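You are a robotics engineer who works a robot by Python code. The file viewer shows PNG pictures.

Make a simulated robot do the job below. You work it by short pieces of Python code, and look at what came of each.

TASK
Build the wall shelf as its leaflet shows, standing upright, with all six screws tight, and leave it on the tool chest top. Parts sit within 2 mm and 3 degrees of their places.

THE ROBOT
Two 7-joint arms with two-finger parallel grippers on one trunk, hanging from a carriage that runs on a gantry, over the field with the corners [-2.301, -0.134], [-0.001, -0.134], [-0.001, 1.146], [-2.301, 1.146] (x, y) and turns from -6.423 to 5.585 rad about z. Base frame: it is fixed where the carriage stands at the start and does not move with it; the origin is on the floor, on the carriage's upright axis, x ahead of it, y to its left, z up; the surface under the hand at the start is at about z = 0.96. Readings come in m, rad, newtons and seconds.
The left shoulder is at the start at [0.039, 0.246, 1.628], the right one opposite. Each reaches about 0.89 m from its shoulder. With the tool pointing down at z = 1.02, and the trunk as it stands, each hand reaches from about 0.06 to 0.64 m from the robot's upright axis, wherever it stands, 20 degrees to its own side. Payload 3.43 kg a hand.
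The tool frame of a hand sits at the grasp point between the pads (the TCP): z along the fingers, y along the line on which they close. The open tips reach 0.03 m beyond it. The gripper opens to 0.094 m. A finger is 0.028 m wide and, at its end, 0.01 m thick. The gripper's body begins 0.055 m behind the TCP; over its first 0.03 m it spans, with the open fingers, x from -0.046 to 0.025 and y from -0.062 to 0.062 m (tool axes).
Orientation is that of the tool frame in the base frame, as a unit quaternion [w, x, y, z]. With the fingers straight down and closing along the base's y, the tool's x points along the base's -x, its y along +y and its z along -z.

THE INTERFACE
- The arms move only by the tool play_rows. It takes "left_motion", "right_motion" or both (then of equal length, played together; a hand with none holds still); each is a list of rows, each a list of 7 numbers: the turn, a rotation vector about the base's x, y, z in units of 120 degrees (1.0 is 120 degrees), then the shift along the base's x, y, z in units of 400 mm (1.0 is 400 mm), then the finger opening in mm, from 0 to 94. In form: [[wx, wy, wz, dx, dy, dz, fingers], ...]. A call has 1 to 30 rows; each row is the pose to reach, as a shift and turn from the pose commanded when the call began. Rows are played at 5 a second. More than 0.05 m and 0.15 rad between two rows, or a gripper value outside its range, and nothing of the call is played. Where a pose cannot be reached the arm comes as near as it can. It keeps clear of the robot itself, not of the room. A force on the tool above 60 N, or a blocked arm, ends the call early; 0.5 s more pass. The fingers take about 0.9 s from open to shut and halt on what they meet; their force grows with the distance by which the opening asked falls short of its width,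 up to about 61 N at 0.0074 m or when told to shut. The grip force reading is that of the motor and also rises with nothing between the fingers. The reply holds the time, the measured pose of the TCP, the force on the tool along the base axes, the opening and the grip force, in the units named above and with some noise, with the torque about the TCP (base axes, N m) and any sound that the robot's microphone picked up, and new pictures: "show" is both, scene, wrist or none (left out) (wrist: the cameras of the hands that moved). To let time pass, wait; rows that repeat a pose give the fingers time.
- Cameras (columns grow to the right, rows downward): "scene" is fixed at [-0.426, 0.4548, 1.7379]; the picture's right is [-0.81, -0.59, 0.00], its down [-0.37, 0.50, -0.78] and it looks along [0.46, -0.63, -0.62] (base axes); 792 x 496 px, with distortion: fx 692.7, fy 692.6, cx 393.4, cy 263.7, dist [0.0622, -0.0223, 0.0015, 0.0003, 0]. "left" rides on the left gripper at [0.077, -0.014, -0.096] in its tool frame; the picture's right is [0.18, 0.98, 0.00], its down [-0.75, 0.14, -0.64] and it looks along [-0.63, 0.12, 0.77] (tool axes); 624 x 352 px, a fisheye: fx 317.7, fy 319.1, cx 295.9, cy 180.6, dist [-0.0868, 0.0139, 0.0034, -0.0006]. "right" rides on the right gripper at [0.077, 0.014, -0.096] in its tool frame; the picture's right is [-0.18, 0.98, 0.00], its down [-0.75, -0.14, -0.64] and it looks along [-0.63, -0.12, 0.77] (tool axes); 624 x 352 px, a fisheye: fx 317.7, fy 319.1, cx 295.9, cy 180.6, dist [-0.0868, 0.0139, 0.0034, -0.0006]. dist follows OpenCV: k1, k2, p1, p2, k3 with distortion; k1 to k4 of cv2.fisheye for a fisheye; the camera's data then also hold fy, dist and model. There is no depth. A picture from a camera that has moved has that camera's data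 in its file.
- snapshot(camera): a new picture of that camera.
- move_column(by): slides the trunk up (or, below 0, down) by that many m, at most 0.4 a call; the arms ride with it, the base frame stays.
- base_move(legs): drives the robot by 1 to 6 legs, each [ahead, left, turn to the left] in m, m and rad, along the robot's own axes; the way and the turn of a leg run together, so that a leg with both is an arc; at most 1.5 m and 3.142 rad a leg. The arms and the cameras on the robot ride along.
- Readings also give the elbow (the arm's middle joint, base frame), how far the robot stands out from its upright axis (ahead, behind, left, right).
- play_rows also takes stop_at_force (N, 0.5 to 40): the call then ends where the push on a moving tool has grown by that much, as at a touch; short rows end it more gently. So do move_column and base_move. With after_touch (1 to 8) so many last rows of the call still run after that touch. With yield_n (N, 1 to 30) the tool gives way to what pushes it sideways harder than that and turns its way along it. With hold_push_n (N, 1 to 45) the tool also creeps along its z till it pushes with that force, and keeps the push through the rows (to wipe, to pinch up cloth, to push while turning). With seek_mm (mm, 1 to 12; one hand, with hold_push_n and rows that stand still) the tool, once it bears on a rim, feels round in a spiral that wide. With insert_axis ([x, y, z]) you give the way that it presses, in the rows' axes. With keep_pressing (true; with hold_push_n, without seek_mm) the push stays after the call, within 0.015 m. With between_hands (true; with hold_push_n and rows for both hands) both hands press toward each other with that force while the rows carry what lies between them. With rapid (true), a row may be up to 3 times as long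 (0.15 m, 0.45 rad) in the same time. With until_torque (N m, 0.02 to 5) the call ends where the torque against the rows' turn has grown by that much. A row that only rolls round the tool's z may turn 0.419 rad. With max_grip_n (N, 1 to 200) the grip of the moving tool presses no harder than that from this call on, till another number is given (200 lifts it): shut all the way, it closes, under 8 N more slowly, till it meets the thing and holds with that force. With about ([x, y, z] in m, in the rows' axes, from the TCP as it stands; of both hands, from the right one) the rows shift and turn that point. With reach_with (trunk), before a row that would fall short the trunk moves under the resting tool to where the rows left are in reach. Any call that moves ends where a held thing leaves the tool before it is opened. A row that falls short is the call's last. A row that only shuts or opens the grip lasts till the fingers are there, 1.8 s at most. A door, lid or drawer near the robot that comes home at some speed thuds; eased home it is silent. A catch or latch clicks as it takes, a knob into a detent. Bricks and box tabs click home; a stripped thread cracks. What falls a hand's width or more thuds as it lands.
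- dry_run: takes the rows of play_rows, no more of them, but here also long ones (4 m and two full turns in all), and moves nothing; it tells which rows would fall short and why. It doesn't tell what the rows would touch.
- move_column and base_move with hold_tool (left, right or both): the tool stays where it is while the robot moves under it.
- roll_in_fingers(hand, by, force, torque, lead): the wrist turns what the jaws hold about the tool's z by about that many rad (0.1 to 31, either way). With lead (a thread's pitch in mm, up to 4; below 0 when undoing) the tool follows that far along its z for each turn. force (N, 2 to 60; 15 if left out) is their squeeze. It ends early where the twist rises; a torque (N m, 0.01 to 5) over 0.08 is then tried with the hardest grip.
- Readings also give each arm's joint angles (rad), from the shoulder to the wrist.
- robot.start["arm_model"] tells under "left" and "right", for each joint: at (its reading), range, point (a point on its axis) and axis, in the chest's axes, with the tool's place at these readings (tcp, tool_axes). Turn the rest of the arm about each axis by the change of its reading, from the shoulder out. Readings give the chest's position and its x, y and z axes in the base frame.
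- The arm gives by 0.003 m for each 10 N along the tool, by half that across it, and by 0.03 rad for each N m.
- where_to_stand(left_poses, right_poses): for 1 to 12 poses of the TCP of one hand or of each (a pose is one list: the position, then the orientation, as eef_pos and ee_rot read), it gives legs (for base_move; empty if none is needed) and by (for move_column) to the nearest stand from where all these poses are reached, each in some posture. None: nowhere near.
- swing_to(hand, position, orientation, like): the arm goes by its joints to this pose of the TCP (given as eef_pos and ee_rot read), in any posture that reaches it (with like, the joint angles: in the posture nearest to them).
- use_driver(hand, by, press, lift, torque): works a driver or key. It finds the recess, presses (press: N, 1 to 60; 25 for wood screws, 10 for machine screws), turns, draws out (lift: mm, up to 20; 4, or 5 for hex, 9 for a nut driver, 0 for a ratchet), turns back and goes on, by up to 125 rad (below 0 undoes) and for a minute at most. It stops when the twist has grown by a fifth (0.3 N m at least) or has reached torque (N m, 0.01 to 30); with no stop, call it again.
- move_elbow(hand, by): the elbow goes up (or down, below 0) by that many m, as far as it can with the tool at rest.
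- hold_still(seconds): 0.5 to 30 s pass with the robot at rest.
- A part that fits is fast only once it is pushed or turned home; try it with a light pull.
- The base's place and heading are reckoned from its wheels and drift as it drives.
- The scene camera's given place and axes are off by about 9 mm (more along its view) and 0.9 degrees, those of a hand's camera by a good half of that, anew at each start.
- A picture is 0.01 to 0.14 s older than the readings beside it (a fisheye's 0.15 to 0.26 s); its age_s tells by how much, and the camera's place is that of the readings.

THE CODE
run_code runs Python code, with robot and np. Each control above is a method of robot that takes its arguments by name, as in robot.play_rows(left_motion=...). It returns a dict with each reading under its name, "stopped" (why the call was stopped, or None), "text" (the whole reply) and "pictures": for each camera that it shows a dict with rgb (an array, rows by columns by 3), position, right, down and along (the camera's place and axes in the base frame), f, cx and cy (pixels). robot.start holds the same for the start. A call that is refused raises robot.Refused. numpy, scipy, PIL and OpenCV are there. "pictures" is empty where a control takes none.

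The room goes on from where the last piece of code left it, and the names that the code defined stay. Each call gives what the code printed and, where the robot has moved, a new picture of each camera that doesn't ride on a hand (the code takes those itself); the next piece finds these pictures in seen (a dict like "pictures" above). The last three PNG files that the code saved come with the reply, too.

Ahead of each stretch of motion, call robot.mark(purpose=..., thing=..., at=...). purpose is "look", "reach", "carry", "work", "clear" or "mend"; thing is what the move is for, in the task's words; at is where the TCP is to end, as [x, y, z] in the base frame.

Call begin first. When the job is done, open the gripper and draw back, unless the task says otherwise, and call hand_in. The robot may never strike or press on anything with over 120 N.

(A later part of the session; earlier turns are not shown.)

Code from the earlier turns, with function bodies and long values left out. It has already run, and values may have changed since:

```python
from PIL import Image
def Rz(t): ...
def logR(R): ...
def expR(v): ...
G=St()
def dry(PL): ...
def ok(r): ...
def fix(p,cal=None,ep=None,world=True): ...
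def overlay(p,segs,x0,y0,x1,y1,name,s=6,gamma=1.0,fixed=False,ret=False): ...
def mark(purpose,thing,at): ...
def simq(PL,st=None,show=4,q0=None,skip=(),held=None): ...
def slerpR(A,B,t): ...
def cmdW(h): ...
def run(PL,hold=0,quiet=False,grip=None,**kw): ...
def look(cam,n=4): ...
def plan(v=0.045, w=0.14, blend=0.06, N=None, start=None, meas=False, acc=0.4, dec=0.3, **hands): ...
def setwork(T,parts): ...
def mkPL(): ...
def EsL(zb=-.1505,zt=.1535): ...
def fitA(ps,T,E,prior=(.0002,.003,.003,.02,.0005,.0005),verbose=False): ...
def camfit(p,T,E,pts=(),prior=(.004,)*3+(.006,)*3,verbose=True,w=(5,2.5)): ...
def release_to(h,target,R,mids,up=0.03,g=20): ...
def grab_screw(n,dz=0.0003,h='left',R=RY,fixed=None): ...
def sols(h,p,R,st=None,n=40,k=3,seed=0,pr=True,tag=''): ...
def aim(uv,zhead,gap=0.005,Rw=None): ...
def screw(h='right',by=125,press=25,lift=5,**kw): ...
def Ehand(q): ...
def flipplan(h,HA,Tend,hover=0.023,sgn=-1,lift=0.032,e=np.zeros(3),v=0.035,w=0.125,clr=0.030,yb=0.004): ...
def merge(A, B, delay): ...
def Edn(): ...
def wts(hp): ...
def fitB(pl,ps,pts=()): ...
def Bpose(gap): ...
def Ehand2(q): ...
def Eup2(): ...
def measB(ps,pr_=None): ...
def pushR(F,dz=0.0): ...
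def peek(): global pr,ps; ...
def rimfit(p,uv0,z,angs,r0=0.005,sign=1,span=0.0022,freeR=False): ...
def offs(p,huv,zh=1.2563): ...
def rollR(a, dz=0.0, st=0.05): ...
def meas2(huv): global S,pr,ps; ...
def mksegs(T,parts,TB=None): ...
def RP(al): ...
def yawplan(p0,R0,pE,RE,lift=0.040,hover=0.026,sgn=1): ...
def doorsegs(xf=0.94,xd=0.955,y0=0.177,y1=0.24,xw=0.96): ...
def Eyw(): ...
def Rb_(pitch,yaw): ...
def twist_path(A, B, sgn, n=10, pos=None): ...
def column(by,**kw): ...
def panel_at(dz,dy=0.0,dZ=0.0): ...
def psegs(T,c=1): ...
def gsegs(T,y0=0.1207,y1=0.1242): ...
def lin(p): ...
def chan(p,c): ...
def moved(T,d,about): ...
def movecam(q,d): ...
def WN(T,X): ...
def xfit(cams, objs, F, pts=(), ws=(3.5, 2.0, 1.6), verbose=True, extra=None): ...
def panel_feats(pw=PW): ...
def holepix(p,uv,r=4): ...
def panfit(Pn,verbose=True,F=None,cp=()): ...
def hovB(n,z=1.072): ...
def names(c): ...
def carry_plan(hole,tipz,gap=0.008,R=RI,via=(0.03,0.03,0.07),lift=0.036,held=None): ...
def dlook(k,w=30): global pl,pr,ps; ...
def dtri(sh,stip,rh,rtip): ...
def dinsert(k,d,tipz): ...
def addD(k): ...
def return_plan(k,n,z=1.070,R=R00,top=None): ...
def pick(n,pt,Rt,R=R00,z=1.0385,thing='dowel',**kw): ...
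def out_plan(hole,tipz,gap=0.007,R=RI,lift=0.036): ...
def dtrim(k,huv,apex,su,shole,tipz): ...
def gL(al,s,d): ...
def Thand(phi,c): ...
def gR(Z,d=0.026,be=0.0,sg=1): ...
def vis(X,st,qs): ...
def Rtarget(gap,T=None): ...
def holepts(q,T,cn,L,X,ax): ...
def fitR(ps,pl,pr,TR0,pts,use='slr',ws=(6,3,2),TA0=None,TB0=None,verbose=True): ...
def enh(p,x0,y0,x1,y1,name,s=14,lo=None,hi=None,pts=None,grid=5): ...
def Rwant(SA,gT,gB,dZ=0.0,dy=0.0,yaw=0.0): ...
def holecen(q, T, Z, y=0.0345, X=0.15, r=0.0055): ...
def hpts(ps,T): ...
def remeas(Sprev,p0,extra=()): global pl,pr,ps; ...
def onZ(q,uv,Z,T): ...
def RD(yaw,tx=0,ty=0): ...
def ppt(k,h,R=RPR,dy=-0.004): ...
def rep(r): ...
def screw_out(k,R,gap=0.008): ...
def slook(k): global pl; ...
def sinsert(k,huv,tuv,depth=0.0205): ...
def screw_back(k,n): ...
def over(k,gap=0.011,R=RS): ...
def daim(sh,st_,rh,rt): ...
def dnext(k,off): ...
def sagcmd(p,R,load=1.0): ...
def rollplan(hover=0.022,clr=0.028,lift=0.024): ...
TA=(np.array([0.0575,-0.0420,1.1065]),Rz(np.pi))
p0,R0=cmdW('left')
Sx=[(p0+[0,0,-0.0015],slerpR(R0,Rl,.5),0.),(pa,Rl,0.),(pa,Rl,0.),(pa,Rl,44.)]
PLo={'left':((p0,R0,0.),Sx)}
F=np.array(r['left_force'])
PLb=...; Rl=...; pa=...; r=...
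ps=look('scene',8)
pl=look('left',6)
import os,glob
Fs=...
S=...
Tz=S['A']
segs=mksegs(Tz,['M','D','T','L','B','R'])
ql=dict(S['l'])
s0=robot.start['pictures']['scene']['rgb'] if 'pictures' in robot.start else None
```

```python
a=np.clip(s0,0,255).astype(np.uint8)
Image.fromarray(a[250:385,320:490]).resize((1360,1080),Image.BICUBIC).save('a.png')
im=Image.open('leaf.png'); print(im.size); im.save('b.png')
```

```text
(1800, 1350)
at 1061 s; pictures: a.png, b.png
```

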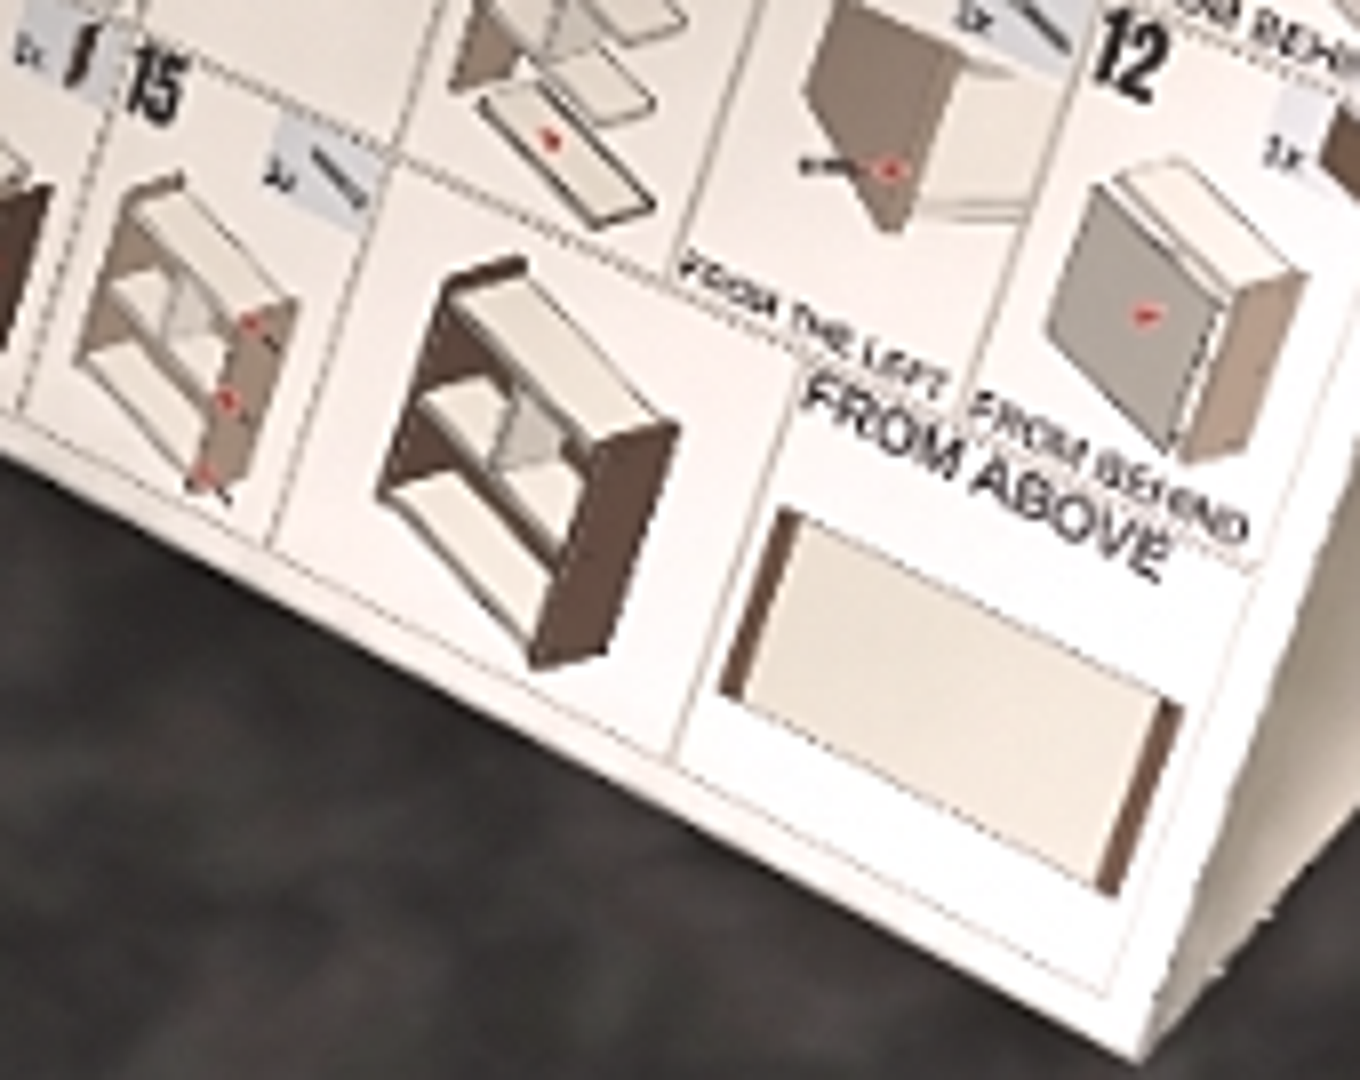

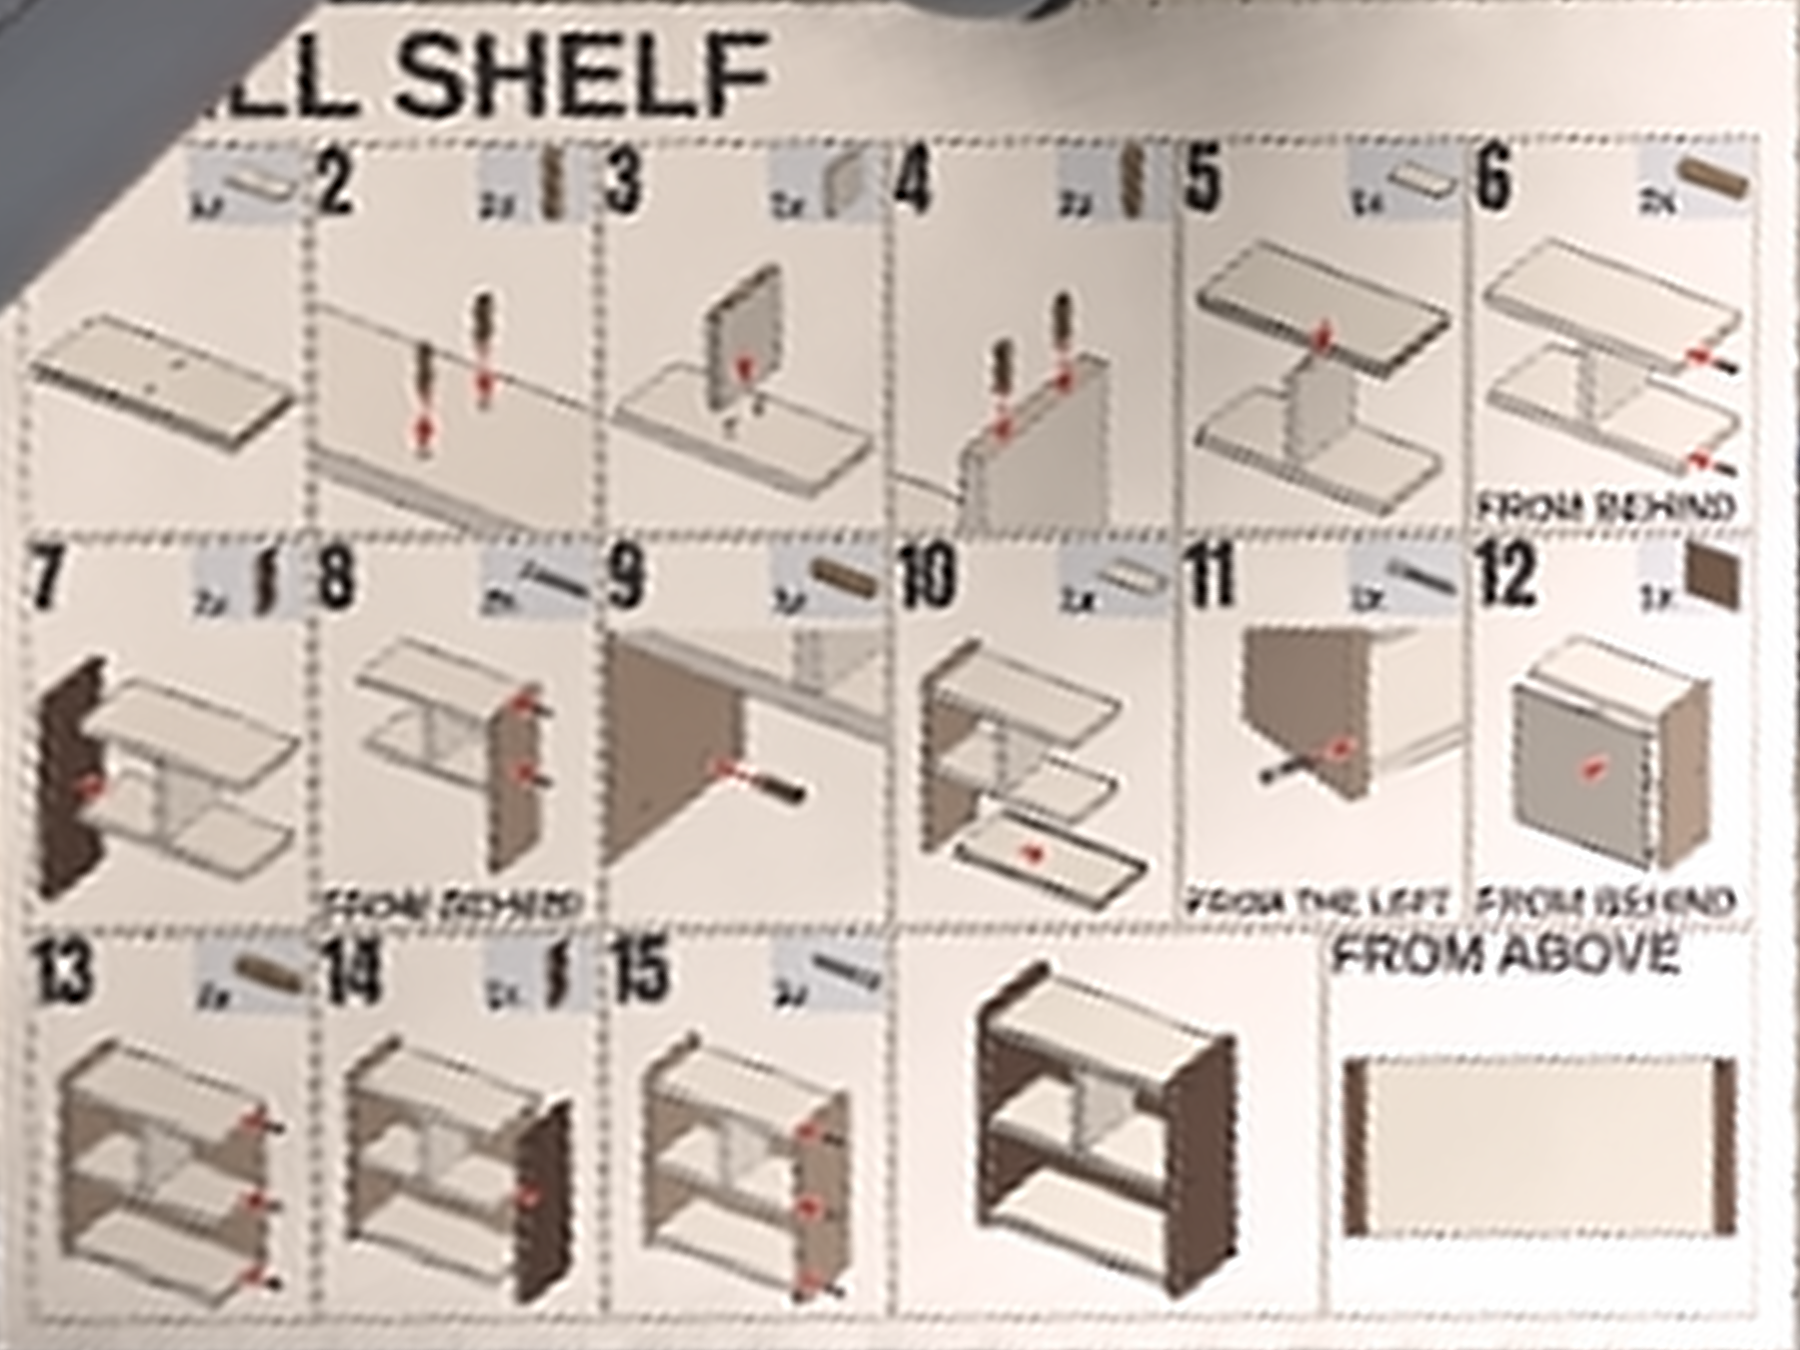

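Request:
hand_in()

```text
Handed in.
```

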